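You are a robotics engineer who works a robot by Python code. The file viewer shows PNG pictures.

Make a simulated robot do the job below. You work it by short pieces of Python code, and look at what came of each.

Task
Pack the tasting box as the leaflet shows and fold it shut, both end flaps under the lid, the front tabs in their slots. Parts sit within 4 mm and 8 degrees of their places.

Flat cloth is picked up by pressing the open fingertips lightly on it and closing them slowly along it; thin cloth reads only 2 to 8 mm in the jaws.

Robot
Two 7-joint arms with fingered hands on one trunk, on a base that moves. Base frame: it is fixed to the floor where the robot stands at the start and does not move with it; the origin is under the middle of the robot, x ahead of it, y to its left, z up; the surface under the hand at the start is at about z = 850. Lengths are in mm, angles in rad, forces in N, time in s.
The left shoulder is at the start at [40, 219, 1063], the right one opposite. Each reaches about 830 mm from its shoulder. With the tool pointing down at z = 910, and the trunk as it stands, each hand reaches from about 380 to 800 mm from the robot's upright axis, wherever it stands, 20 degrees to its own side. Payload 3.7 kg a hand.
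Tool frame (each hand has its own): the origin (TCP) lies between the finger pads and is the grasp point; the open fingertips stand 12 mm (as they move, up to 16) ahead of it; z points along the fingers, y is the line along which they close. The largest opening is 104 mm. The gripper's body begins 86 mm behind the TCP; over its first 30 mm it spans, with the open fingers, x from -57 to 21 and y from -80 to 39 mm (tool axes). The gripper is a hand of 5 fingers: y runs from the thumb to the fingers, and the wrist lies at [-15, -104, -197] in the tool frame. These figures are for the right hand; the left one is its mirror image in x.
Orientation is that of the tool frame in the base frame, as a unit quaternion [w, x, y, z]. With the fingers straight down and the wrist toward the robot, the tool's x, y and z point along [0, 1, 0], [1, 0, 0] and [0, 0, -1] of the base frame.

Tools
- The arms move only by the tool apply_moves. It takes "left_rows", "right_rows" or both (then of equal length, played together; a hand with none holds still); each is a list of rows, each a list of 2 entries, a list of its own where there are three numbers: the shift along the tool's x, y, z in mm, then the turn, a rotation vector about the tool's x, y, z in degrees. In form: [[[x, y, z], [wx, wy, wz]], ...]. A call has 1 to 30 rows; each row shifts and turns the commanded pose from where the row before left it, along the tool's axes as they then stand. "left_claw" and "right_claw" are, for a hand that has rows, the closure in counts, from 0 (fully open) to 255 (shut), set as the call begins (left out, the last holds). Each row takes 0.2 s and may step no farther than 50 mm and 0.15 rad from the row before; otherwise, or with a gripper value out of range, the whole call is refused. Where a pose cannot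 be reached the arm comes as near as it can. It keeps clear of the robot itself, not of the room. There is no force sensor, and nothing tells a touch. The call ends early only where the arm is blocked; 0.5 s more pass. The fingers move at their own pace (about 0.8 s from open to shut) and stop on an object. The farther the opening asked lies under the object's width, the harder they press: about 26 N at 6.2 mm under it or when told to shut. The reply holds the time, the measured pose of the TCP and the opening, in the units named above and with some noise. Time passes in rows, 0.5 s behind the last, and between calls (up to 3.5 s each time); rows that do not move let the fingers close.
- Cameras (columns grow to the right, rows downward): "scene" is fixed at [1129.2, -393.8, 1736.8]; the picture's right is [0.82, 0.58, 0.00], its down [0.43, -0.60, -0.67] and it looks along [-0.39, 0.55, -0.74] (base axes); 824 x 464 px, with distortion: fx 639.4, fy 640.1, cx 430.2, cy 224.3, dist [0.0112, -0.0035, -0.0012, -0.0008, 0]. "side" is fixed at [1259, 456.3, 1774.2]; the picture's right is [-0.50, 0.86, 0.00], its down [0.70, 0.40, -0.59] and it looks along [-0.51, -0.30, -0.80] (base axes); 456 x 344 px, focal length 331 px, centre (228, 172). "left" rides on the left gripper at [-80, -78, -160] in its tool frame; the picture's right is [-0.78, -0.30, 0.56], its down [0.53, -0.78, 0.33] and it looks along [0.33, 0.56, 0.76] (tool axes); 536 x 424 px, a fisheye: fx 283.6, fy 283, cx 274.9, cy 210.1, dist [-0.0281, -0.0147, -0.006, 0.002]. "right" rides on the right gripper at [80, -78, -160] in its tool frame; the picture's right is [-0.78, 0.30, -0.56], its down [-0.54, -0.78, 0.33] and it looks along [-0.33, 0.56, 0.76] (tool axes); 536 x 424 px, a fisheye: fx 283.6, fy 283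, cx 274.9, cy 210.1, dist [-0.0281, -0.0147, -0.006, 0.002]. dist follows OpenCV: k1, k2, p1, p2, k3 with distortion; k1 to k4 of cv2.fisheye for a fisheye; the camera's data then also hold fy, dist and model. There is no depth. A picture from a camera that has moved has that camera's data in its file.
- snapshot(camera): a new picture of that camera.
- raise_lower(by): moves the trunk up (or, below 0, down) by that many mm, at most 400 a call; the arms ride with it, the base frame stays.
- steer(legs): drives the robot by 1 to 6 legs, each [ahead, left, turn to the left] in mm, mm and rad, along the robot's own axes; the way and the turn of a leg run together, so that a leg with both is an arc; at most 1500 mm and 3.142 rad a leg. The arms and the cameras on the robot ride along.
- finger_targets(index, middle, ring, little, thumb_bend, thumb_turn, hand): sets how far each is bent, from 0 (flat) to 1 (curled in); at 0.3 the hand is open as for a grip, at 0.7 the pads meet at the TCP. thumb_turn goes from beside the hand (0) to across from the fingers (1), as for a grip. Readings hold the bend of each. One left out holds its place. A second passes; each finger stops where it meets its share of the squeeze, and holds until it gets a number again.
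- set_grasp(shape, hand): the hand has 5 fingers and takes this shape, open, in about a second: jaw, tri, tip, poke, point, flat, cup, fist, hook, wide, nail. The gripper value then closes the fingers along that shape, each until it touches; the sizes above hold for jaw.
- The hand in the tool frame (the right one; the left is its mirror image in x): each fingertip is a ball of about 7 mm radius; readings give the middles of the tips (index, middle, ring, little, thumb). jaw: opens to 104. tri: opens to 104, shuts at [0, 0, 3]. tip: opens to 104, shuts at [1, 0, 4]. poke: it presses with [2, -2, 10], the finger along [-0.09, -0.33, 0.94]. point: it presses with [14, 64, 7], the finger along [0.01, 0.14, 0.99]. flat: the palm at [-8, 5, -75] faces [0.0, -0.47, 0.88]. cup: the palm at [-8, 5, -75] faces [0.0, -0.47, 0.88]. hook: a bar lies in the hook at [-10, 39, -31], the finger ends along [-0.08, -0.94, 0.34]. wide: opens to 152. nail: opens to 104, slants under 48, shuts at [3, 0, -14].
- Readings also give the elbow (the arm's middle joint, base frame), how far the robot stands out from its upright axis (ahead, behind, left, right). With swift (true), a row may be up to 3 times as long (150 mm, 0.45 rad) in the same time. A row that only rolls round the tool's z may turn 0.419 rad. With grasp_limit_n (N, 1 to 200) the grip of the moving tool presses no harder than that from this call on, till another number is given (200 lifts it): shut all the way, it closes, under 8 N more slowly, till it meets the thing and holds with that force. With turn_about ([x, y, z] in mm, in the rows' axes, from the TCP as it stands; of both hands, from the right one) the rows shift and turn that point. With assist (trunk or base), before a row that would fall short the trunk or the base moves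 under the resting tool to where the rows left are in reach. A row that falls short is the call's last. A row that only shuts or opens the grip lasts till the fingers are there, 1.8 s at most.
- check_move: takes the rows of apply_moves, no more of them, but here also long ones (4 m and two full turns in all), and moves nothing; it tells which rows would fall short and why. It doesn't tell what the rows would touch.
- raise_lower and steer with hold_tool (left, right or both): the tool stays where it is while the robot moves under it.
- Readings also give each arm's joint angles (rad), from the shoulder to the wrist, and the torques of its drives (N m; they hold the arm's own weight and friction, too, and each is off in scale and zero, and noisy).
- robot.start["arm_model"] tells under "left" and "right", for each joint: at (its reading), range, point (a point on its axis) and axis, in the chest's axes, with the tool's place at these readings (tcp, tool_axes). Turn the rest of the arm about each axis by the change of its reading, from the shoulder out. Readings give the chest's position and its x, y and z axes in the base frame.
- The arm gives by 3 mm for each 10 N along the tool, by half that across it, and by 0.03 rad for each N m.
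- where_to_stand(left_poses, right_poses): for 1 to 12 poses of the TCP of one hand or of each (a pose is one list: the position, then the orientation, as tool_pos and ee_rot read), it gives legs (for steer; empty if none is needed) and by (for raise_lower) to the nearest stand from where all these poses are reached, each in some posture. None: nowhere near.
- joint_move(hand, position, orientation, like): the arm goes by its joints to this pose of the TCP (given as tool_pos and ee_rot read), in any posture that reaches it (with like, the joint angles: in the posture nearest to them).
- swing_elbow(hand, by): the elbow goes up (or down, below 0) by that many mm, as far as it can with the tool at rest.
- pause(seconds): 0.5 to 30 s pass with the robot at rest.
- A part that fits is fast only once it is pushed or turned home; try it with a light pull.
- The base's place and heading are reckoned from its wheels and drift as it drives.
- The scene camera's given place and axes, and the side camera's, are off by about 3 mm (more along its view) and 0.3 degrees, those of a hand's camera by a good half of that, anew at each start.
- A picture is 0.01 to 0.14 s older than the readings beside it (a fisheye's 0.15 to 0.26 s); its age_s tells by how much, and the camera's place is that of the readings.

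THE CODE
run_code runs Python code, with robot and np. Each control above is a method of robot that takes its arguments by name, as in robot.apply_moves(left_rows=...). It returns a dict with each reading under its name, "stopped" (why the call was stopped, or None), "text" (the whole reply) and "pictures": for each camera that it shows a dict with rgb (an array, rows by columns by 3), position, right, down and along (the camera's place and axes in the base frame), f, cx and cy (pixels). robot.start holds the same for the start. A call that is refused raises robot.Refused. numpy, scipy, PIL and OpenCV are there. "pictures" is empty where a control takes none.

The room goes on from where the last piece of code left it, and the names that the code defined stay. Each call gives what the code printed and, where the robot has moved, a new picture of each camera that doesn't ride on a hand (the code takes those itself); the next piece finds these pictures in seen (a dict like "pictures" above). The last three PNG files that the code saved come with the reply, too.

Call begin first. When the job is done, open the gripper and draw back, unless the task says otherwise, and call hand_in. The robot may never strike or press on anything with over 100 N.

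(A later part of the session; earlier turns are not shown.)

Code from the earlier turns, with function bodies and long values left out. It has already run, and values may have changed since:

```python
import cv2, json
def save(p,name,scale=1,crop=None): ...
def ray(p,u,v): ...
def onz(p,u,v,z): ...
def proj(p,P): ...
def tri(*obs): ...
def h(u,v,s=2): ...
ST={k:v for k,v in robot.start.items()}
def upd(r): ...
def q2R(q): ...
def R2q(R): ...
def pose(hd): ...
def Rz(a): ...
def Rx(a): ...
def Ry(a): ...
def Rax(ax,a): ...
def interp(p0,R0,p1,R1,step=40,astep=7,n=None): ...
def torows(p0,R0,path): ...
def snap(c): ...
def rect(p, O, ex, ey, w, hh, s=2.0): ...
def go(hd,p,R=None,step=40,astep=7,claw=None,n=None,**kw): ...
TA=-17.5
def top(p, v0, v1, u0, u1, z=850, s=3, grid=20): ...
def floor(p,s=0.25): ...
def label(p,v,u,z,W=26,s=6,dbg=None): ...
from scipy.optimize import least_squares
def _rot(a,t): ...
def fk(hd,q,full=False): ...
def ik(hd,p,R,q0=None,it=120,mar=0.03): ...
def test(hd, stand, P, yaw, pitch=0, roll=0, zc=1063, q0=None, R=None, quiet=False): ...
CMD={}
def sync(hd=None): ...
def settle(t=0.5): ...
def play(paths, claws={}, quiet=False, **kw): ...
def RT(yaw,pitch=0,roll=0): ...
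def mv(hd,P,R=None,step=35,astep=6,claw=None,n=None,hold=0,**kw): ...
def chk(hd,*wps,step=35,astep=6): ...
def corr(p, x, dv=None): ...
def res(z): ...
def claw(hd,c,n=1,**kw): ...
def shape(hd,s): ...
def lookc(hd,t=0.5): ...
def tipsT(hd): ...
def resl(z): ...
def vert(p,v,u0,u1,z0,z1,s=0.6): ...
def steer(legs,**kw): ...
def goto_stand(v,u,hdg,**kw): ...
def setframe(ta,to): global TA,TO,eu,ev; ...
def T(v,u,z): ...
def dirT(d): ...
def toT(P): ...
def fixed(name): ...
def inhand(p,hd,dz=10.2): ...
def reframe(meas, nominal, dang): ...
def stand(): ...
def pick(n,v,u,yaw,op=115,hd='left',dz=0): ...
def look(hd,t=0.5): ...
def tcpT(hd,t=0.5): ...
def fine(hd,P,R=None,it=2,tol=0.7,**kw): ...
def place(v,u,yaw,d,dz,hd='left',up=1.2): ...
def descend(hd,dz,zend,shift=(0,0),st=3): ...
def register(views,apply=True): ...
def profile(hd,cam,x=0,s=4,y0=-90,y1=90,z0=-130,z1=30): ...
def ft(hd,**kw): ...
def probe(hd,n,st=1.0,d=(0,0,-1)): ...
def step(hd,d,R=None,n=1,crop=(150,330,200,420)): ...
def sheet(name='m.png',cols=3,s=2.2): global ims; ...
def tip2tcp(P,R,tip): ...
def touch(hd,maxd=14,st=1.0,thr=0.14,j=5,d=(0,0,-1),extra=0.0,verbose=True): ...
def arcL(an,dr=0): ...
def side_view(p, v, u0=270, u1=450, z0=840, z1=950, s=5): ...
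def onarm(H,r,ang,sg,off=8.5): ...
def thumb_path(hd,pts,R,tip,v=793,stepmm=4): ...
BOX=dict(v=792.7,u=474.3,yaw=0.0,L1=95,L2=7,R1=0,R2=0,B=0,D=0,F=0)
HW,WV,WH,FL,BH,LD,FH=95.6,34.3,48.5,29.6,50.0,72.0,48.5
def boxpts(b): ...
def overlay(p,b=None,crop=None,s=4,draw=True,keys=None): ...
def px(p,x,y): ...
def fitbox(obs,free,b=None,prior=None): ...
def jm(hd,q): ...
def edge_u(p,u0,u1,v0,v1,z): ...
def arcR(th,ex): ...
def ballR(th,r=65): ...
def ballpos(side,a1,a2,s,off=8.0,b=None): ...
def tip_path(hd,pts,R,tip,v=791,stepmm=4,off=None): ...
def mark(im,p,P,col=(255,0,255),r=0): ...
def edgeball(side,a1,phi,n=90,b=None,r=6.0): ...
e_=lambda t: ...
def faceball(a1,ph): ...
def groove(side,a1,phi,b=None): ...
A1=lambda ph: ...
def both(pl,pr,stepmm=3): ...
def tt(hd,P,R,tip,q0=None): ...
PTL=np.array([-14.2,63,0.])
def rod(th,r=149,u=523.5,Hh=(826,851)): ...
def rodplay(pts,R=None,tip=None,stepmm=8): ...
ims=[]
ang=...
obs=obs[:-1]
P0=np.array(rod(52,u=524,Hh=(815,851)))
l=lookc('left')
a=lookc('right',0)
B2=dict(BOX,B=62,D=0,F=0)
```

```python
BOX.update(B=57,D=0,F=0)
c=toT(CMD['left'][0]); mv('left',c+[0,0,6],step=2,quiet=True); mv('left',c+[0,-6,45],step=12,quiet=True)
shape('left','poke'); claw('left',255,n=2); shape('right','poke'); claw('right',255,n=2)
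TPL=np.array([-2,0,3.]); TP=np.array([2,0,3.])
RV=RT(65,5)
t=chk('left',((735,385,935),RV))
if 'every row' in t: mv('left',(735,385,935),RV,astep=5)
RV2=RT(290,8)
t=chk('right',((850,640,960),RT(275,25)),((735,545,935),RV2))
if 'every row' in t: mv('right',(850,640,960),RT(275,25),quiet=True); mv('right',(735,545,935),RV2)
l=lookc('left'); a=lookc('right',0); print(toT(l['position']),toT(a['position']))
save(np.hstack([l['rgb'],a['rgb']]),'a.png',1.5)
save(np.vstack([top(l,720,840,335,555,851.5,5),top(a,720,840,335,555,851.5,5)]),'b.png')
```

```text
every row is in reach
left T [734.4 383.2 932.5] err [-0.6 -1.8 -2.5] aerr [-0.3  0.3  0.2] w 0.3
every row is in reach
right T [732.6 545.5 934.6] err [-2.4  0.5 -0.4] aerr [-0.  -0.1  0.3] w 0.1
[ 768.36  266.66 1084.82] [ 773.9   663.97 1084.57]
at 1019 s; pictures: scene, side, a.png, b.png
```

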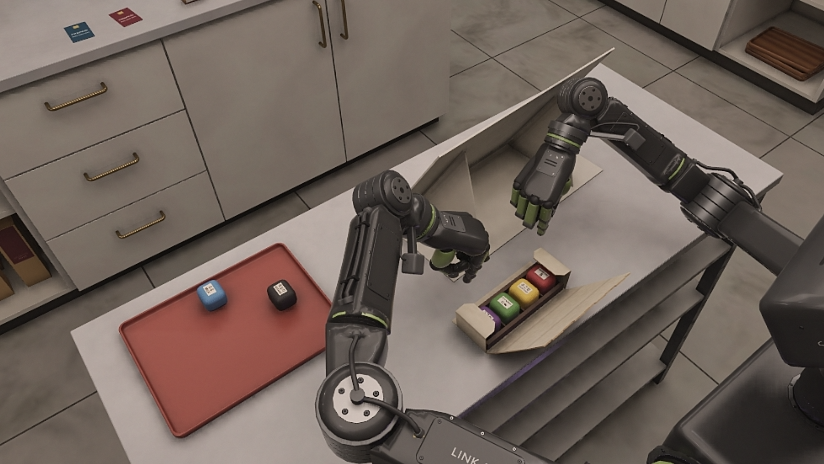

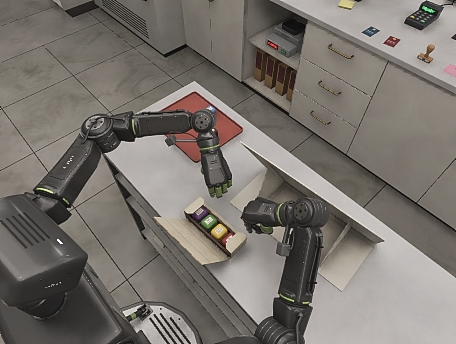

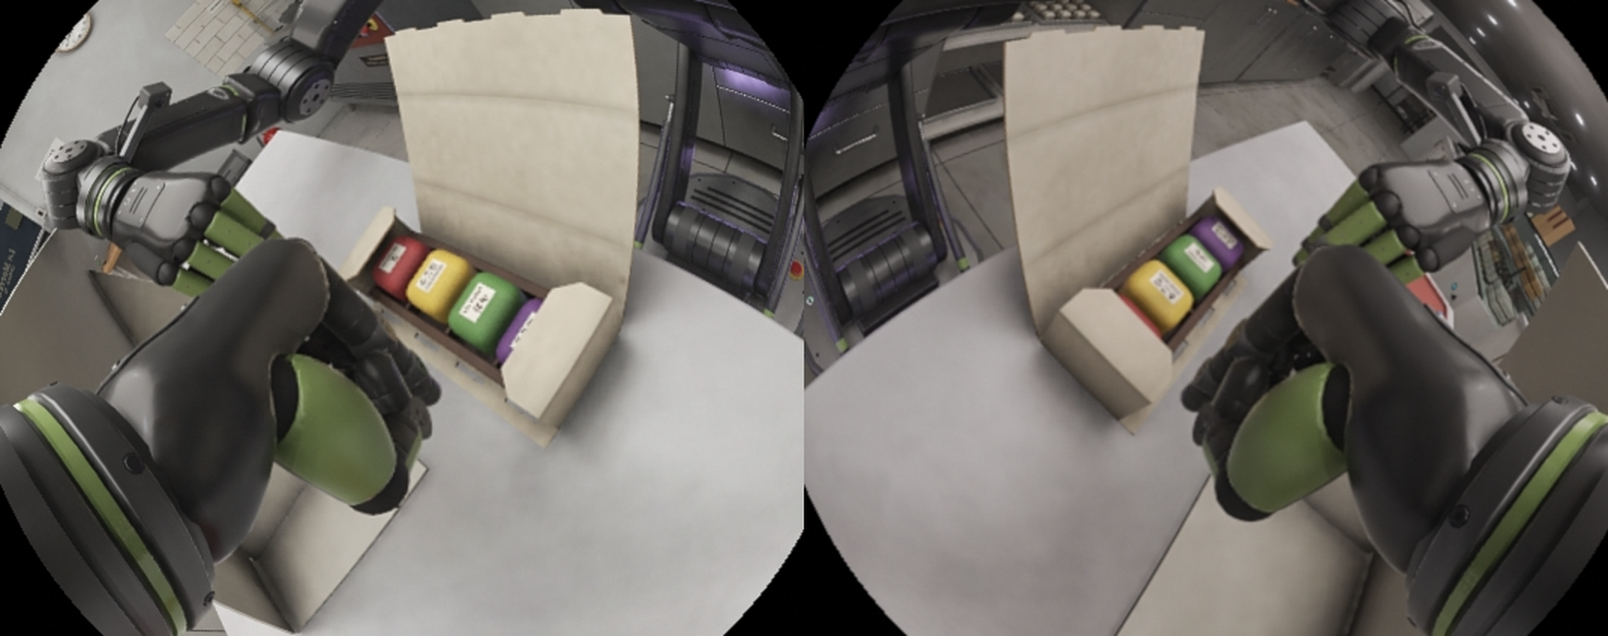

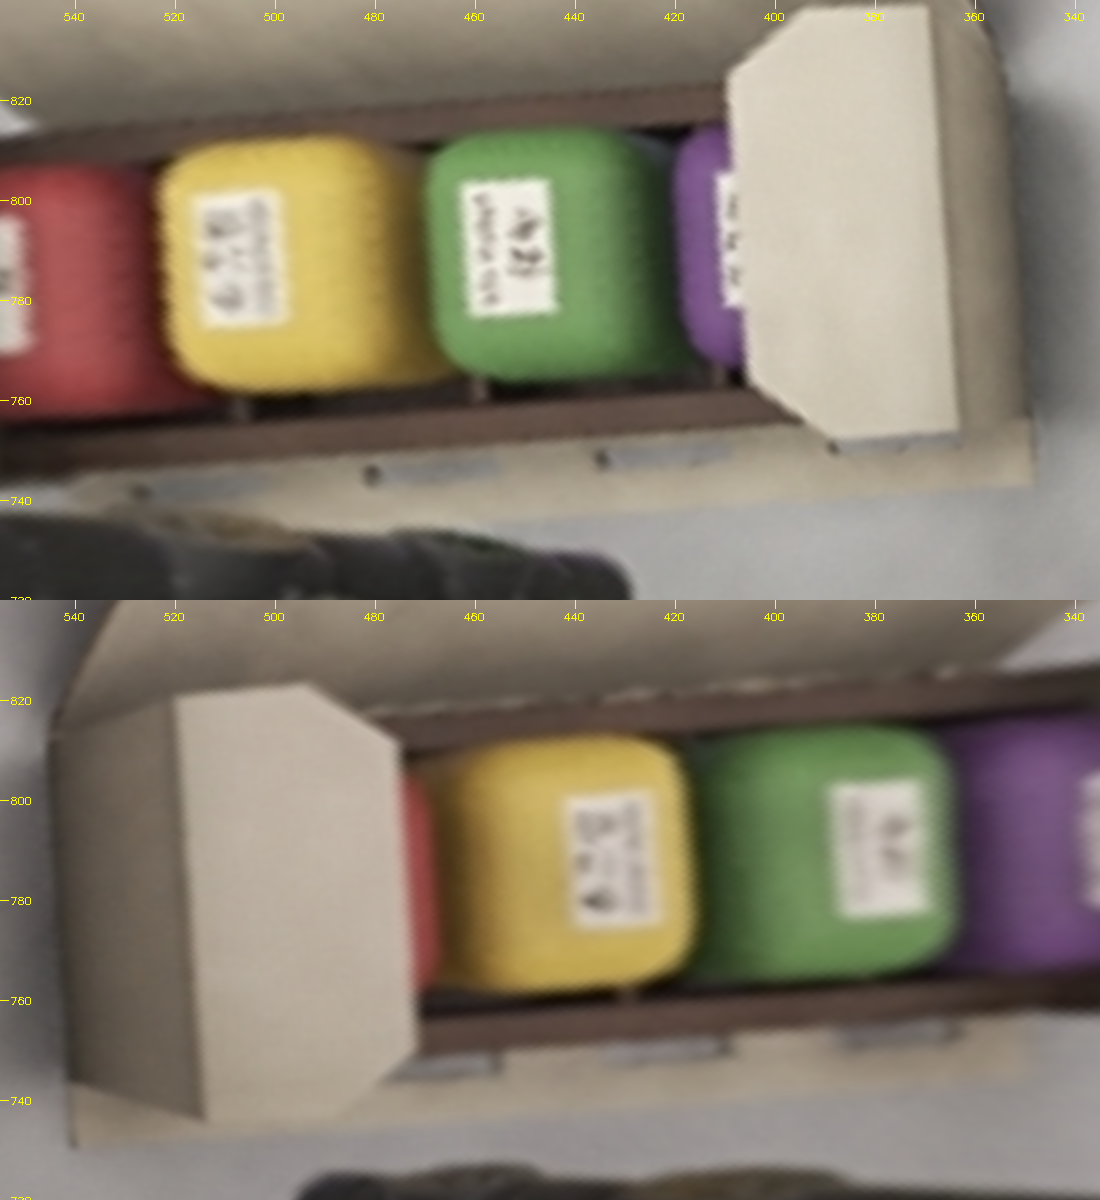

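```python
def ftop(p,x,y,v1=840,u1=555,s=5,z=851.5): return T(v1-(y+.5)/s,u1-(x+.5)/s,z)
def fitpts(obs,free,b):
    b=dict(b); x0=np.array([b[k] for k in free],float)
    def r_(x):
        bb=dict(b); bb.update(zip(free,x)); P=boxpts(bb)
        return np.r_[np.concatenate([np.ravel(proj(p,T(*P[k])))-np.ravel(proj(p,Q)) for p,k,Q in obs]),(x-x0)*0.01]
    s=least_squares(r_,x0); b.update(zip(free,[round(float(x),1) for x in s.x])); print(b,'res',r_(s.x)[:-len(free)].round(1)); return b
ol=[(l,'fL',ftop(l,1031,484)),(l,'L0f',ftop(l,1030,418)),(l,'L1f',ftop(l,958,430)),(l,'L1b',ftop(l,928,5)),(l,'L3f',ftop(l,748,376)),(l,'L3b',ftop(l,727,76))]
oa=[(a,'fR',ftop(a,70,1148-600)),(a,'R0f',ftop(a,66,1082-600)),(a,'R1f',ftop(a,203,1120-600)),(a,'R1b',ftop(a,173,696-600)),(a,'R3f',ftop(a,419,1047-600)),(a,'R3b',ftop(a,399,743-600)),(a,'R0b',ftop(a,50,737-600)),(a,'fL',ftop(a,1030,1080-600))]
B2=fitpts(ol+oa,['v','u','yaw','L1','L2','R1','R2'],BOX); BOX.update(B2)
def btop(p,z,b=None,s=5,x0=-55,x1=45,y0=-105,y1=105,ins=True):
    b=b or BOX; Rb=Rz(b['yaw']); o=np.array([b['v'],b['u'],0.]); ex=Rz(TA)@Rb[:,0]; ey=Rz(TA)@Rb[:,1]
    im=rect(p,T(*(o+Rb@np.array([x1,y1,z]))),-ey,-ex,y1-y0,x1-x0,s).copy()
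    f=lambda x,y:(int((y1-y)*s*16),int((x1-x)*s*16))
    if ins:
        cv2.rectangle(im,f(31.75,91.25),f(-31.75,-91.25),(0,255,255),1,cv2.LINE_AA,4)
        for y in(-44.7,0,44.7): cv2.line(im,f(30,y),f(20,y),(0,255,255),1,cv2.LINE_AA,4); cv2.line(im,f(-30,y),f(-20,y),(0,255,255),1,cv2.LINE_AA,4)
    else:
        cv2.rectangle(im,f(36.3,HW),f(-47.2,-HW),(0,255,255),1,cv2.LINE_AA,4)
        for c in(-69,-23,23,69): cv2.rectangle(im,f(-34.4,c+13),f(-38.6,c-13),(0,255,255),1,cv2.LINE_AA,4)
    return im
save(np.vstack([btop(l,867,s=6),btop(a,867,s=6)]),'a.png'); save(np.vstack([btop(l,851.5,s=6,x1=-10,ins=False),btop(a,851.5,s=6,x1=-10,ins=False)]),'b.png')
Rb=Rz(BOX['yaw']); o=np.array([BOX['v'],BOX['u'],0])
for i,y in enumerate((-67,-22.3,22.3,67)):
    P=o+Rb@np.array([0,y,0])
    for p in (l,a):
        try: r=label(p,P[0],P[1],889); print(i,(Rb.T@(r[0]-o)).round(1),np.round(r[1:],1))
        except Exception as e: print(i,'x')
```

```text
{'v': 784.0, 'u': 447.5, 'yaw': 3.8, 'L1': 82.9, 'L2': 85.6, 'R1': 84.7, 'R2': 79.5, 'B': 57, 'D': 0, 'F': 0} res [ 0.  -0.2 -0.8 -0.3 -0.6  0.2  0.3 -0.4  0.   0.   0.4 -0.2  0.3 -0.9  0.5 -0.6  0.4  0.5 -0.3 -0.6  0.   0.1 -0.2 -0.1  0.1  0.8  0.1  0.6]
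0 [ -0.6 -76.  889. ] [ 0.  51.8 33.8]
0 [  1.1 -64.1 889. ] [ 1.7 23.7 17. ]
1 [  1.3 -24.3 889. ] [ 3.3 22.8 15. ]
1 [  2.1 -23.1 889. ] [ 4.5 22.9 15.9]
2 [  2.5  20.7 889. ] [ 4.3 23.5 15.9]
2 [  3.1  21.8 889. ] [ 5.4 23.5 16.4]
3 [  0.5  62.9 889. ] [ 7.4 23.4 14.2]
3 [  6.5  71.7 889. ] [ 3.4 40.8 27.1]
at 1019 s; pictures: a.png, b.png
```

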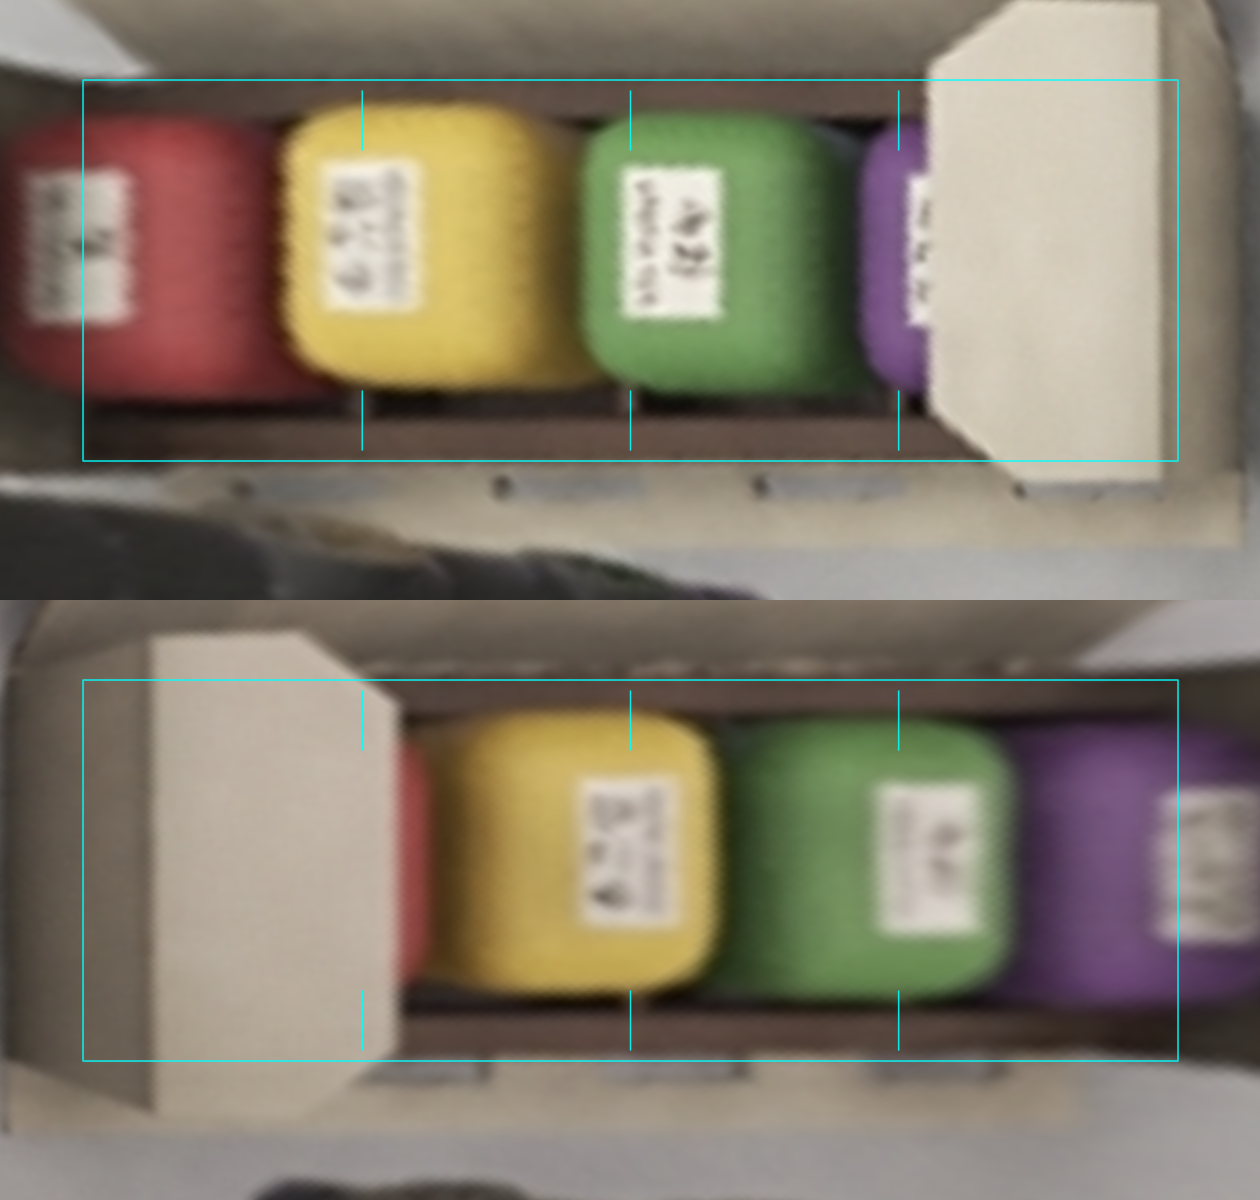

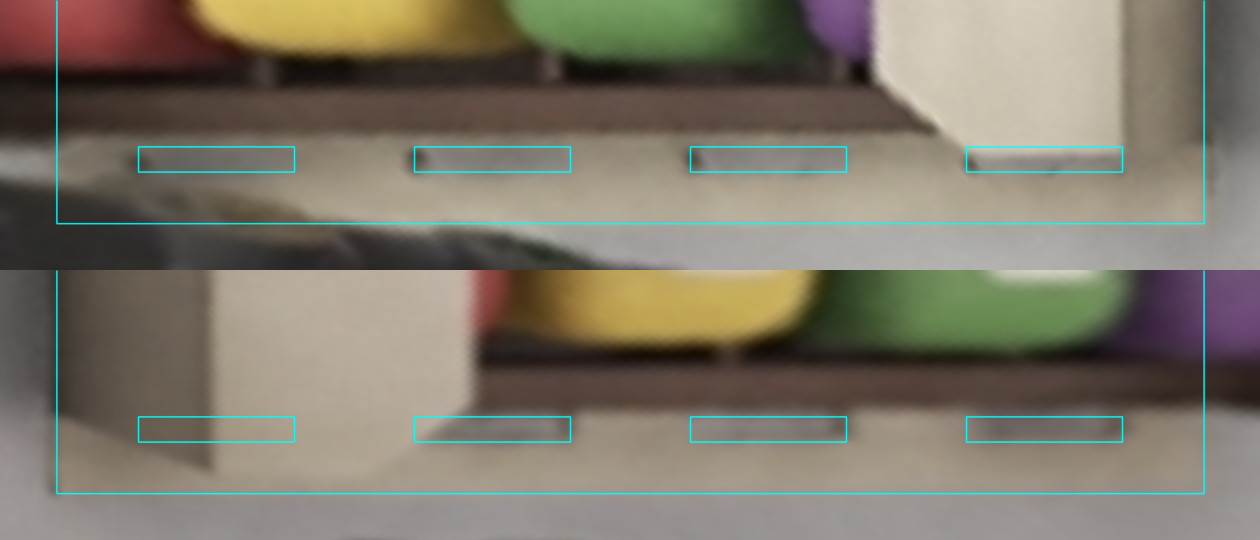

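```python
def bx(x,y,z,b=None):
    b=b or BOX; return np.array([b['v'],b['u'],0.])+Rz(b['yaw'])@np.array([x,y,z],float)
def tobx(P,b=None):
    b=b or BOX; return Rz(b['yaw']).T@(np.array(P,float)-np.array([b['v'],b['u'],0.]))
mv('right',(745,610,945),RT(288,10),quiet=True)
RN=RT(94,8)
wp=[bx(0,0,945),bx(37,22,925),bx(37.5,22,877)]
t=chk('left',*[(tip2tcp(P,RN,TPL),RN) for P in wp])
if 'every row' in t:
    mv('left',tip2tcp(wp[0],RN,TPL),RN,quiet=True); mv('left',tip2tcp(wp[1],RN,TPL),RN,step=15,quiet=True); mv('left',tip2tcp(bx(37.5,22,895),RN,TPL),RN,step=10,quiet=True)
    print(tobx(tipsT('left')[0]).round(1))
    mv('left',tip2tcp(bx(37.5,22,878),RN,TPL),RN,step=5,quiet=True)
l=lookc('left'); a=lookc('right',0); print(tobx(tipsT('left')[0]).round(1),tobx(toT(l['tcp']+l['R']@TPL)).round(1))
save(np.hstack([l['rgb'],a['rgb']]),'a.png',1.5)
```

```text
every row is in reach
[ 37.9  23.3 892.7]
[ 37.7  24.  875. ] [ 38.   19.9 875. ]
at 1025 s; pictures: scene, side, a.png
```

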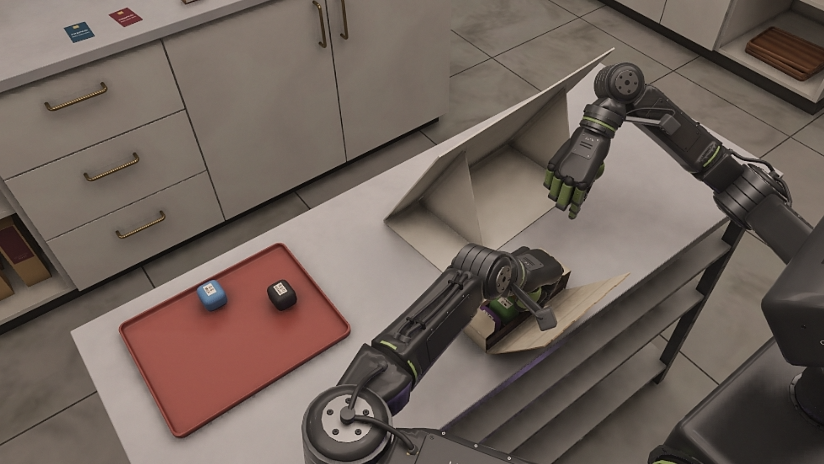

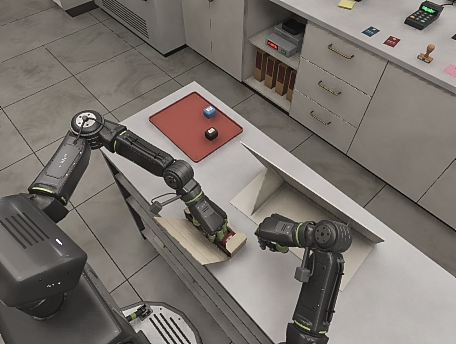

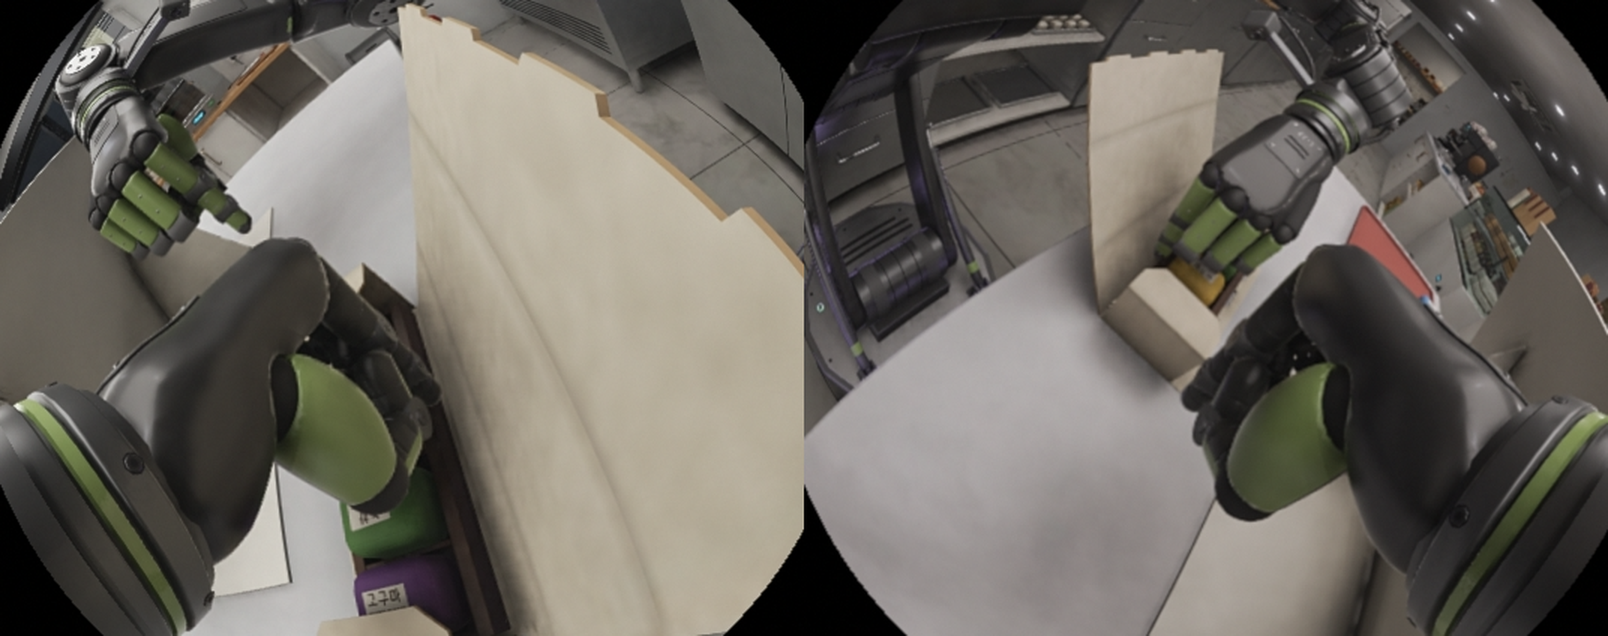

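```python
ims=[]; a0=a
for x in (34,32,30.5,29.3):
    mv('left',tip2tcp(bx(x,22,879),RN,TPL),RN,n=1,quiet=True); l=lookc('left'); a=lookc('right',0)
    print(x,tobx(toT(l['tcp']+l['R']@TPL)).round(1)); ims.append(a['rgb'][160:230,230:300])
ims=[a0['rgb'][160:230,230:300]]+ims
mv('left',tip2tcp(bx(34,22,880),RN,TPL),RN,n=1,quiet=True); mv('left',tip2tcp(bx(34,22,915),RN,TPL),RN,step=10,quiet=True)
mv('left',tip2tcp(bx(-10,-30,945),RN,TPL),RN,quiet=True); mv('left',(735,385,935),RV,quiet=True)
l=lookc('left'); a=lookc('right',0); ims.append(a['rgb'][160:230,230:300]); sheet(cols=6,s=4)
save(btop(l,867,s=6),'a.png')
for i,y in enumerate((-22.3,22.3,67)):
    P=bx(0,y,0); r=label(l,P[0],P[1],889); print(i,tobx(r[0]).round(1),np.round(r[1:],1))
```

```text
34 [ 33.2  20.1 877.1]
32 [ 31.5  22.  875.1]
30.5 [ 31.2  20.8 875.8]
29.3 [ 29.   21.8 877.6]
0 [  1.3 -25.6 889. ] [ 3.2 22.8 15.2]
1 [  0.3  19.1 889. ] [ 4.7 23.6 16.2]
2 [  0.7  60.6 889. ] [ 0.5 23.2 13.7]
at 1034 s; pictures: scene, side, m.png, a.png
```

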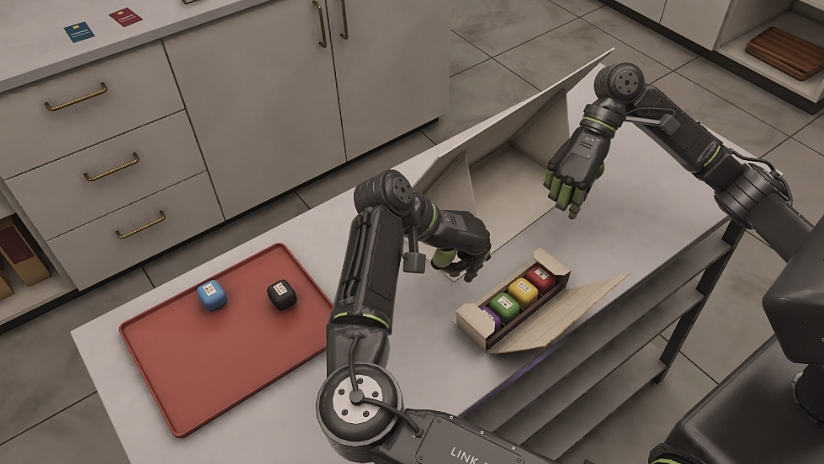

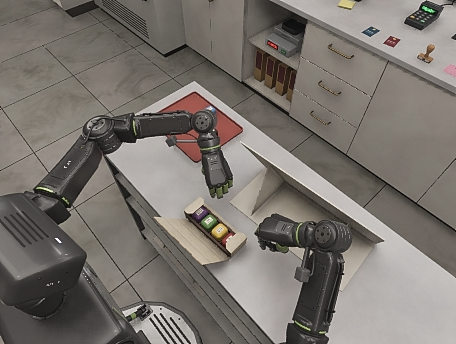

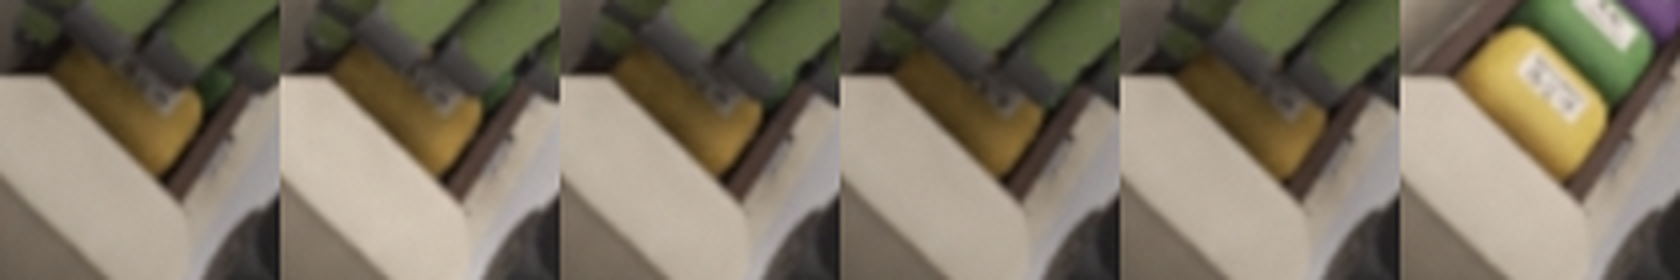

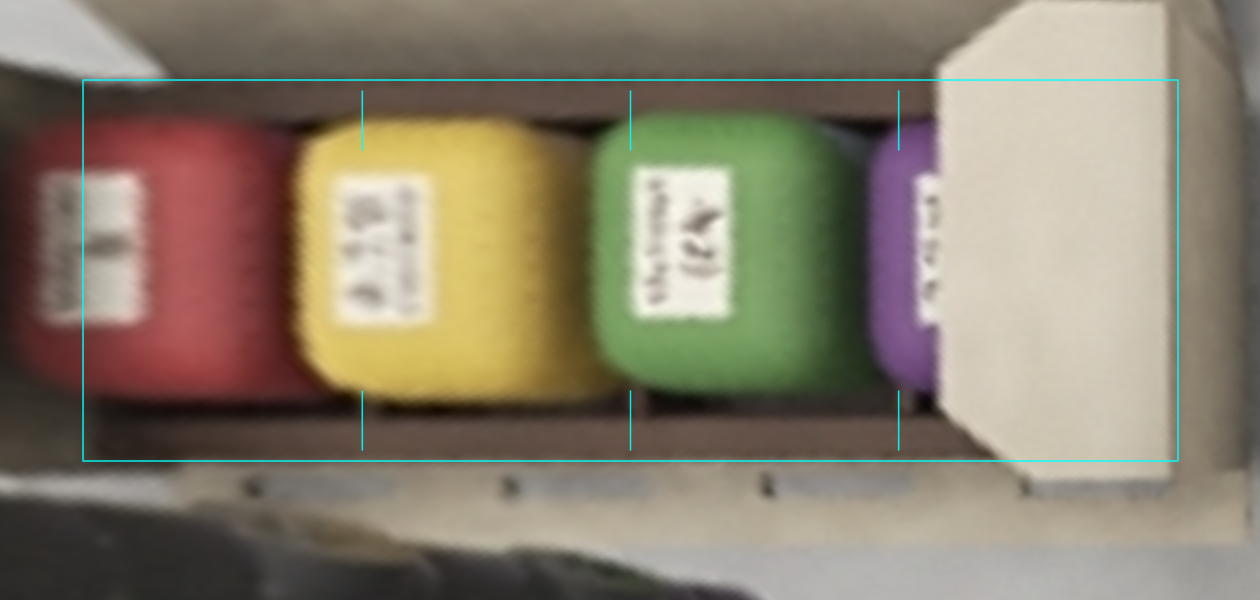

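```python
def bplay(hd,pts,R,tip,stepmm=3,off=(0,0,0),quiet=True):
    pa=[]; p0,R0=CMD[hd]
    for P in pts:
        p1=T(*tip2tcp(bx(*P)+np.array(off),R,tip)); pa+=interp(p0,R0,p1,R,stepmm,4); p0,R0=p1,R
    return play({hd:pa},quiet=quiet)
RRP=RT(274,30); OR=(0,1.3,-1.8)
mv('left',(745,360,940),RT(70,8),quiet=True)
bplay('right',[(0,85,945)],RRP,TP,25,OR); bplay('right',[(0,76,922)],RRP,TP,8,OR)
ims=[]; CQ=(205,110,305,210)
for pts,ang in [([(0,76,914),(0,75.5,908),(0,75.5,903),(0,76.5,899.5)],(86,113)),([(0,79,898.3),(0,81.5,897.6),(0,84,897)],(78,125))]:
    bplay('right',pts,RRP,TP,2.5,OR); a=lookc('right'); l=lookc('left',0)
    print(tobx(toT(a['tcp']+a['R']@TP)).round(1),np.array(ST['right_joint torques']))
    B2=dict(BOX,R1=ang[0],R2=ang[1]); ims+=[overlay(l,B2,crop=CQ,s=5),overlay(a,B2,crop=(170,215,295,340),s=4)]
settle(2)
bplay('right',[(0,82,901),(0,80,907),(0,80,915),(0,84,935)],RRP,TP,4,OR); a=lookc('right'); l=lookc('left',0)
B2=dict(BOX,R1=83,R2=92); ims+=[overlay(l,B2,crop=CQ,s=5),overlay(a,B2,crop=(170,215,295,340),s=4)]
ims=ims[0::2]+ims[1::2]; sheet(cols=3,s=1)
```

```text
[ -1.3  75.3 898.6] [10.27  1.06  8.33  6.09  0.59  0.46  0.27]
crop (205, 110, 305, 210) 5
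crop (170, 215, 295, 340) 4
[  0.1  84.1 895.6] [10.84  0.94  7.82  5.49  0.22  0.41  0.27]
crop (205, 110, 305, 210) 5
crop (170, 215, 295, 340) 4
crop (205, 110, 305, 210) 5
crop (170, 215, 295, 340) 4
at 1049 s; pictures: scene, side, m.png
```

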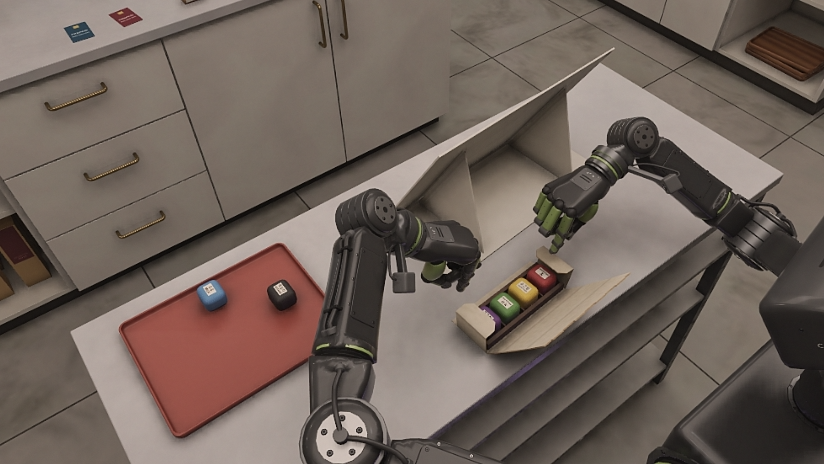

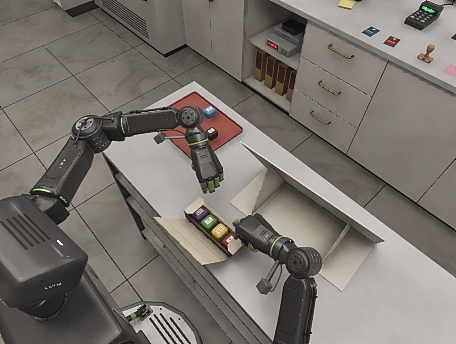

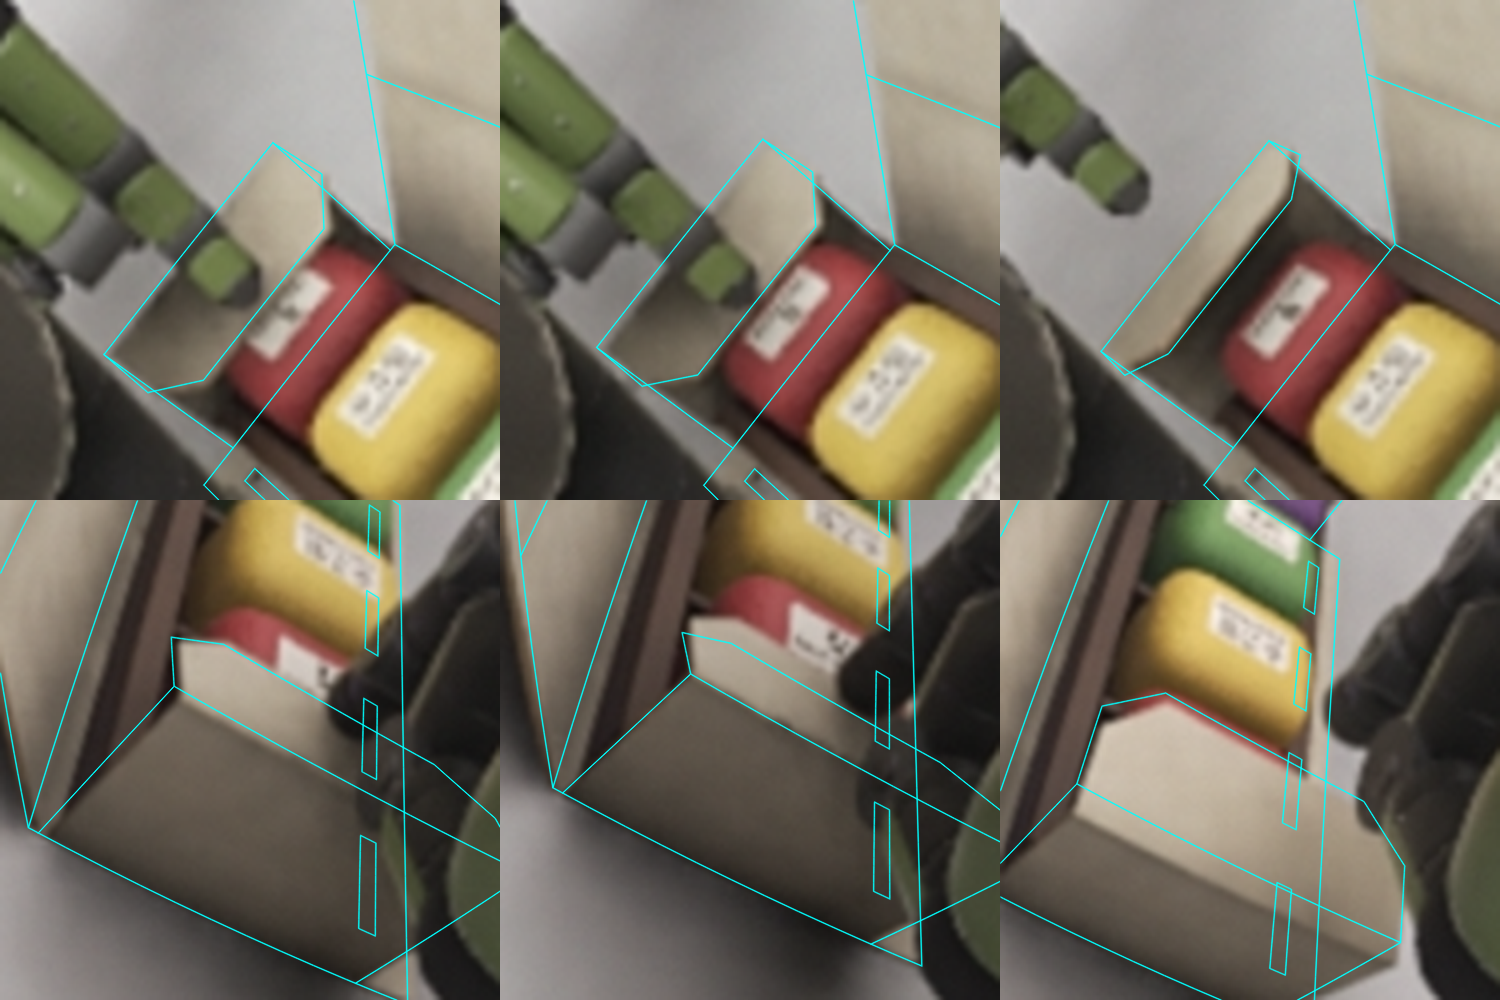

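```python
RLP=RT(94,24); RRP=RT(274,24); OL=(0,0,1.5)
def bpath(hd,pts,R,tip,stepmm=3,off=(0,0,0)):
    pa=[]; p0,R0=CMD[hd]
    for P in pts:
        p1=T(*tip2tcp(bx(*P)+np.array(off),R,tip)); pa+=interp(p0,R0,p1,R,stepmm,4); p0,R0=p1,R
    return pa
def wallball(sg,t,r=40.5,off=7.5):
    c,s_=np.cos(np.radians(t)),np.sin(np.radians(t)); return (0,sg*(HW+r*c+off*s_),851+r*s_-off*c)
play({'left':bpath('left',[(0,-125,935)],RLP,TPL,25,OL),'right':bpath('right',[(0,125,935)],RRP,TP,25,OR)},quiet=True)
play({'left':bpath('left',[(0,-120,892)],RLP,TPL,10,OL),'right':bpath('right',[(0,120,892)],RRP,TP,10,OR)},quiet=True)
angs=(78,82,86,90,94,97,99.5,101.5)
play({'left':bpath('left',[wallball(-1,t) for t in angs],RLP,TPL,6,OL),'right':bpath('right',[wallball(1,t) for t in angs],RRP,TP,6,OR)},quiet=True)
a=lookc('right'); l=lookc('left',0); print(tobx(toT(l['tcp']+l['R']@TPL)).round(1),tobx(toT(a['tcp']+a['R']@TP)).round(1),wallball(1,101.5))
B2=dict(BOX,L1=101.5,R1=101.5,R2=90)
i1=np.hstack([overlay(l,B2,crop=(230,130,400,300),s=3.5),overlay(a,B2,crop=(140,130,310,300),s=3.5)])
angs=(97,92,87,82)
play({'left':bpath('left',[wallball(-1,t) for t in angs]+[(0,-120,893)],RLP,TPL,6,OL),'right':bpath('right',[wallball(1,t) for t in angs]+[(0,120,893)],RRP,TP,6,OR)},quiet=True)
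play({'left':bpath('left',[(0,-122,925)],RLP,TPL,12,OL),'right':bpath('right',[(0,122,925)],RRP,TP,12,OR)},quiet=True)
a=lookc('right'); l=lookc('left',0); B2=dict(BOX,L1=85,R1=85,R2=90)
i2=np.hstack([overlay(l,B2,crop=(230,130,400,300),s=3.5),overlay(a,B2,crop=(140,130,310,300),s=3.5)])
save(np.vstack([i1,i2]),'a.png')
```

```text
[  0.2 -94.2 892.2] [ -1.9  94.9 891.3] (0, np.float64(94.87503394075974), np.float64(892.1822100452725))
crop (230, 130, 400, 300) 3.5
crop (140, 130, 310, 300) 3.5
crop (230, 130, 400, 300) 3.5
crop (140, 130, 310, 300) 3.5
at 1059 s; pictures: scene, side, a.png
```

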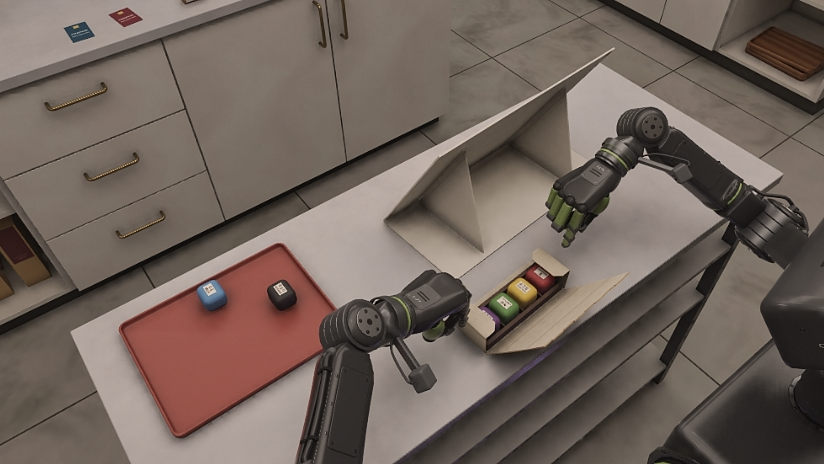

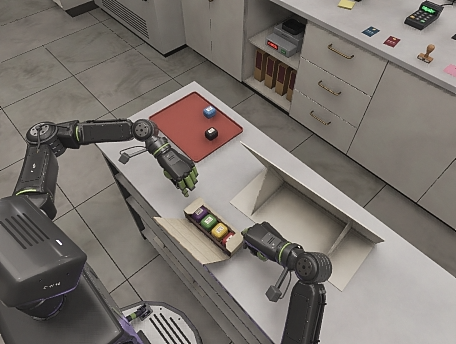

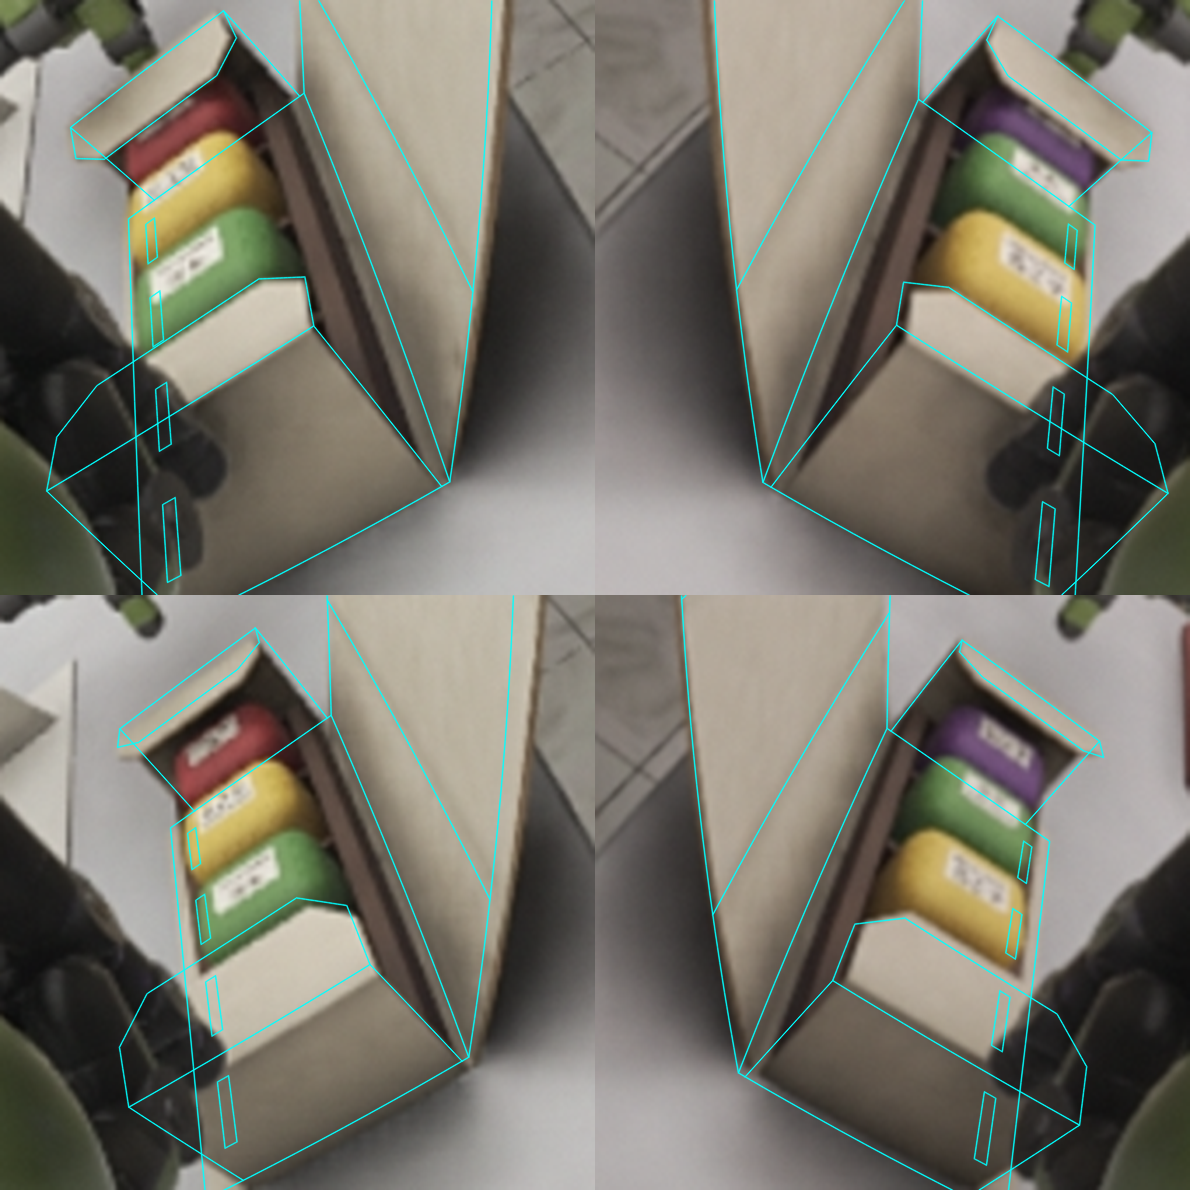

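```python
BOX.update(L1=85,R1=85,L2=90,R2=91,B=56)
mv('left',tip2tcp(bx(-10,-150,965),RT(80,23),TPL),RT(80,23),quiet=True)
shape('left','point'); settle(1.5); print(ST['left_fingertips'][0])
RLH=RT(61,23)
bplay('left',[(-5,-62,940)],RLH,PTL,20,OL); bplay('left',[(-5,-62,905)],RLH,PTL,10,OL)
RPU=RT(268,30)
wp=[(60,140,1030),(160,60,1030),(158,-20,1020),(156,-20,981)]
t=chk('right',*[(tip2tcp(bx(*P),RPU,TP),RPU) for P in wp])
if 'every row' in t: bplay('right',wp[:3],RPU,TP,25,OR); bplay('right',wp[3:],RPU,TP,10,OR)
print(ST['right_joint angles'])
for i in range(8):
    c=toT(CMD['left'][0])+[0,0,-1.4]; mv('left',c,n=1,quiet=True); l=lookc('left',0.5)
    print(tobx(c+dirT(RLH@PTL)).round(1),tobx(toT(l['tcp']+l['R']@PTL)).round(1),ST['left_fingertips'][0],np.array(ST['left_joint torques'])[[0,1,3,4,5,6]])
    if i>3 and ST['left_joint torques'][4]<0.5: break
a=lookc('right',0); print(tobx(toT(a['tcp']+a['R']@TP)).round(1))
save(np.hstack([overlay(l,BOX,crop=(150,0,450,290),s=2.8),overlay(a,BOX,crop=(100,100,400,390),s=2.8)]),'a.png')
```

```text
[-12.7, 59.2, 3.3]
every row is in reach
[0.934, 0.641, -0.689, 2.419, 1.536, -1.066, 0.01]
[ -5.  -62.  905.1] [ -4.3 -62.1 903.1] [-12.7, 58.9, 3.3] [14.53  2.24  0.76  0.97  0.02 -0.07]
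[ -5.  -62.  903.7] [ -3.5 -61.8 901.2] [-12.7, 58.9, 3.3] [14.93  1.8   0.84  1.    0.03 -0.04]
[ -5.  -62.  902.3] [ -5.  -61.8 901.2] [-14.2, 62.7, 0.3] [14.86  2.17  0.79  1.03  0.05 -0.03]
[ -5.  -62.  900.9] [ -4.3 -62.1 898.4] [-14.2, 62.7, 0.3] [14.76  2.08  0.77  1.03  0.02 -0.05]
[ -5.  -62.  899.5] [ -4.4 -59.5 897.7] [-14.2, 62.7, 0.3] [14.41  1.23  0.83  0.89 -0.01 -0.08]
[ -5.  -62.  898.1] [ -4.1 -59.6 897.2] [-14.2, 62.7, 0.3] [13.97  1.8   0.66  0.74  0.03 -0.1 ]
[ -5.  -62.  896.7] [ -4.5 -60.5 897.4] [-14.2, 62.7, 0.3] [12.94  1.65  0.78  0.33  0.1  -0.18]
[155.1 -19.  980.8]
crop (150, 0, 450, 290) 2.8
crop (100, 100, 400, 390) 2.8
at 1078 s; pictures: scene, side, a.png
```

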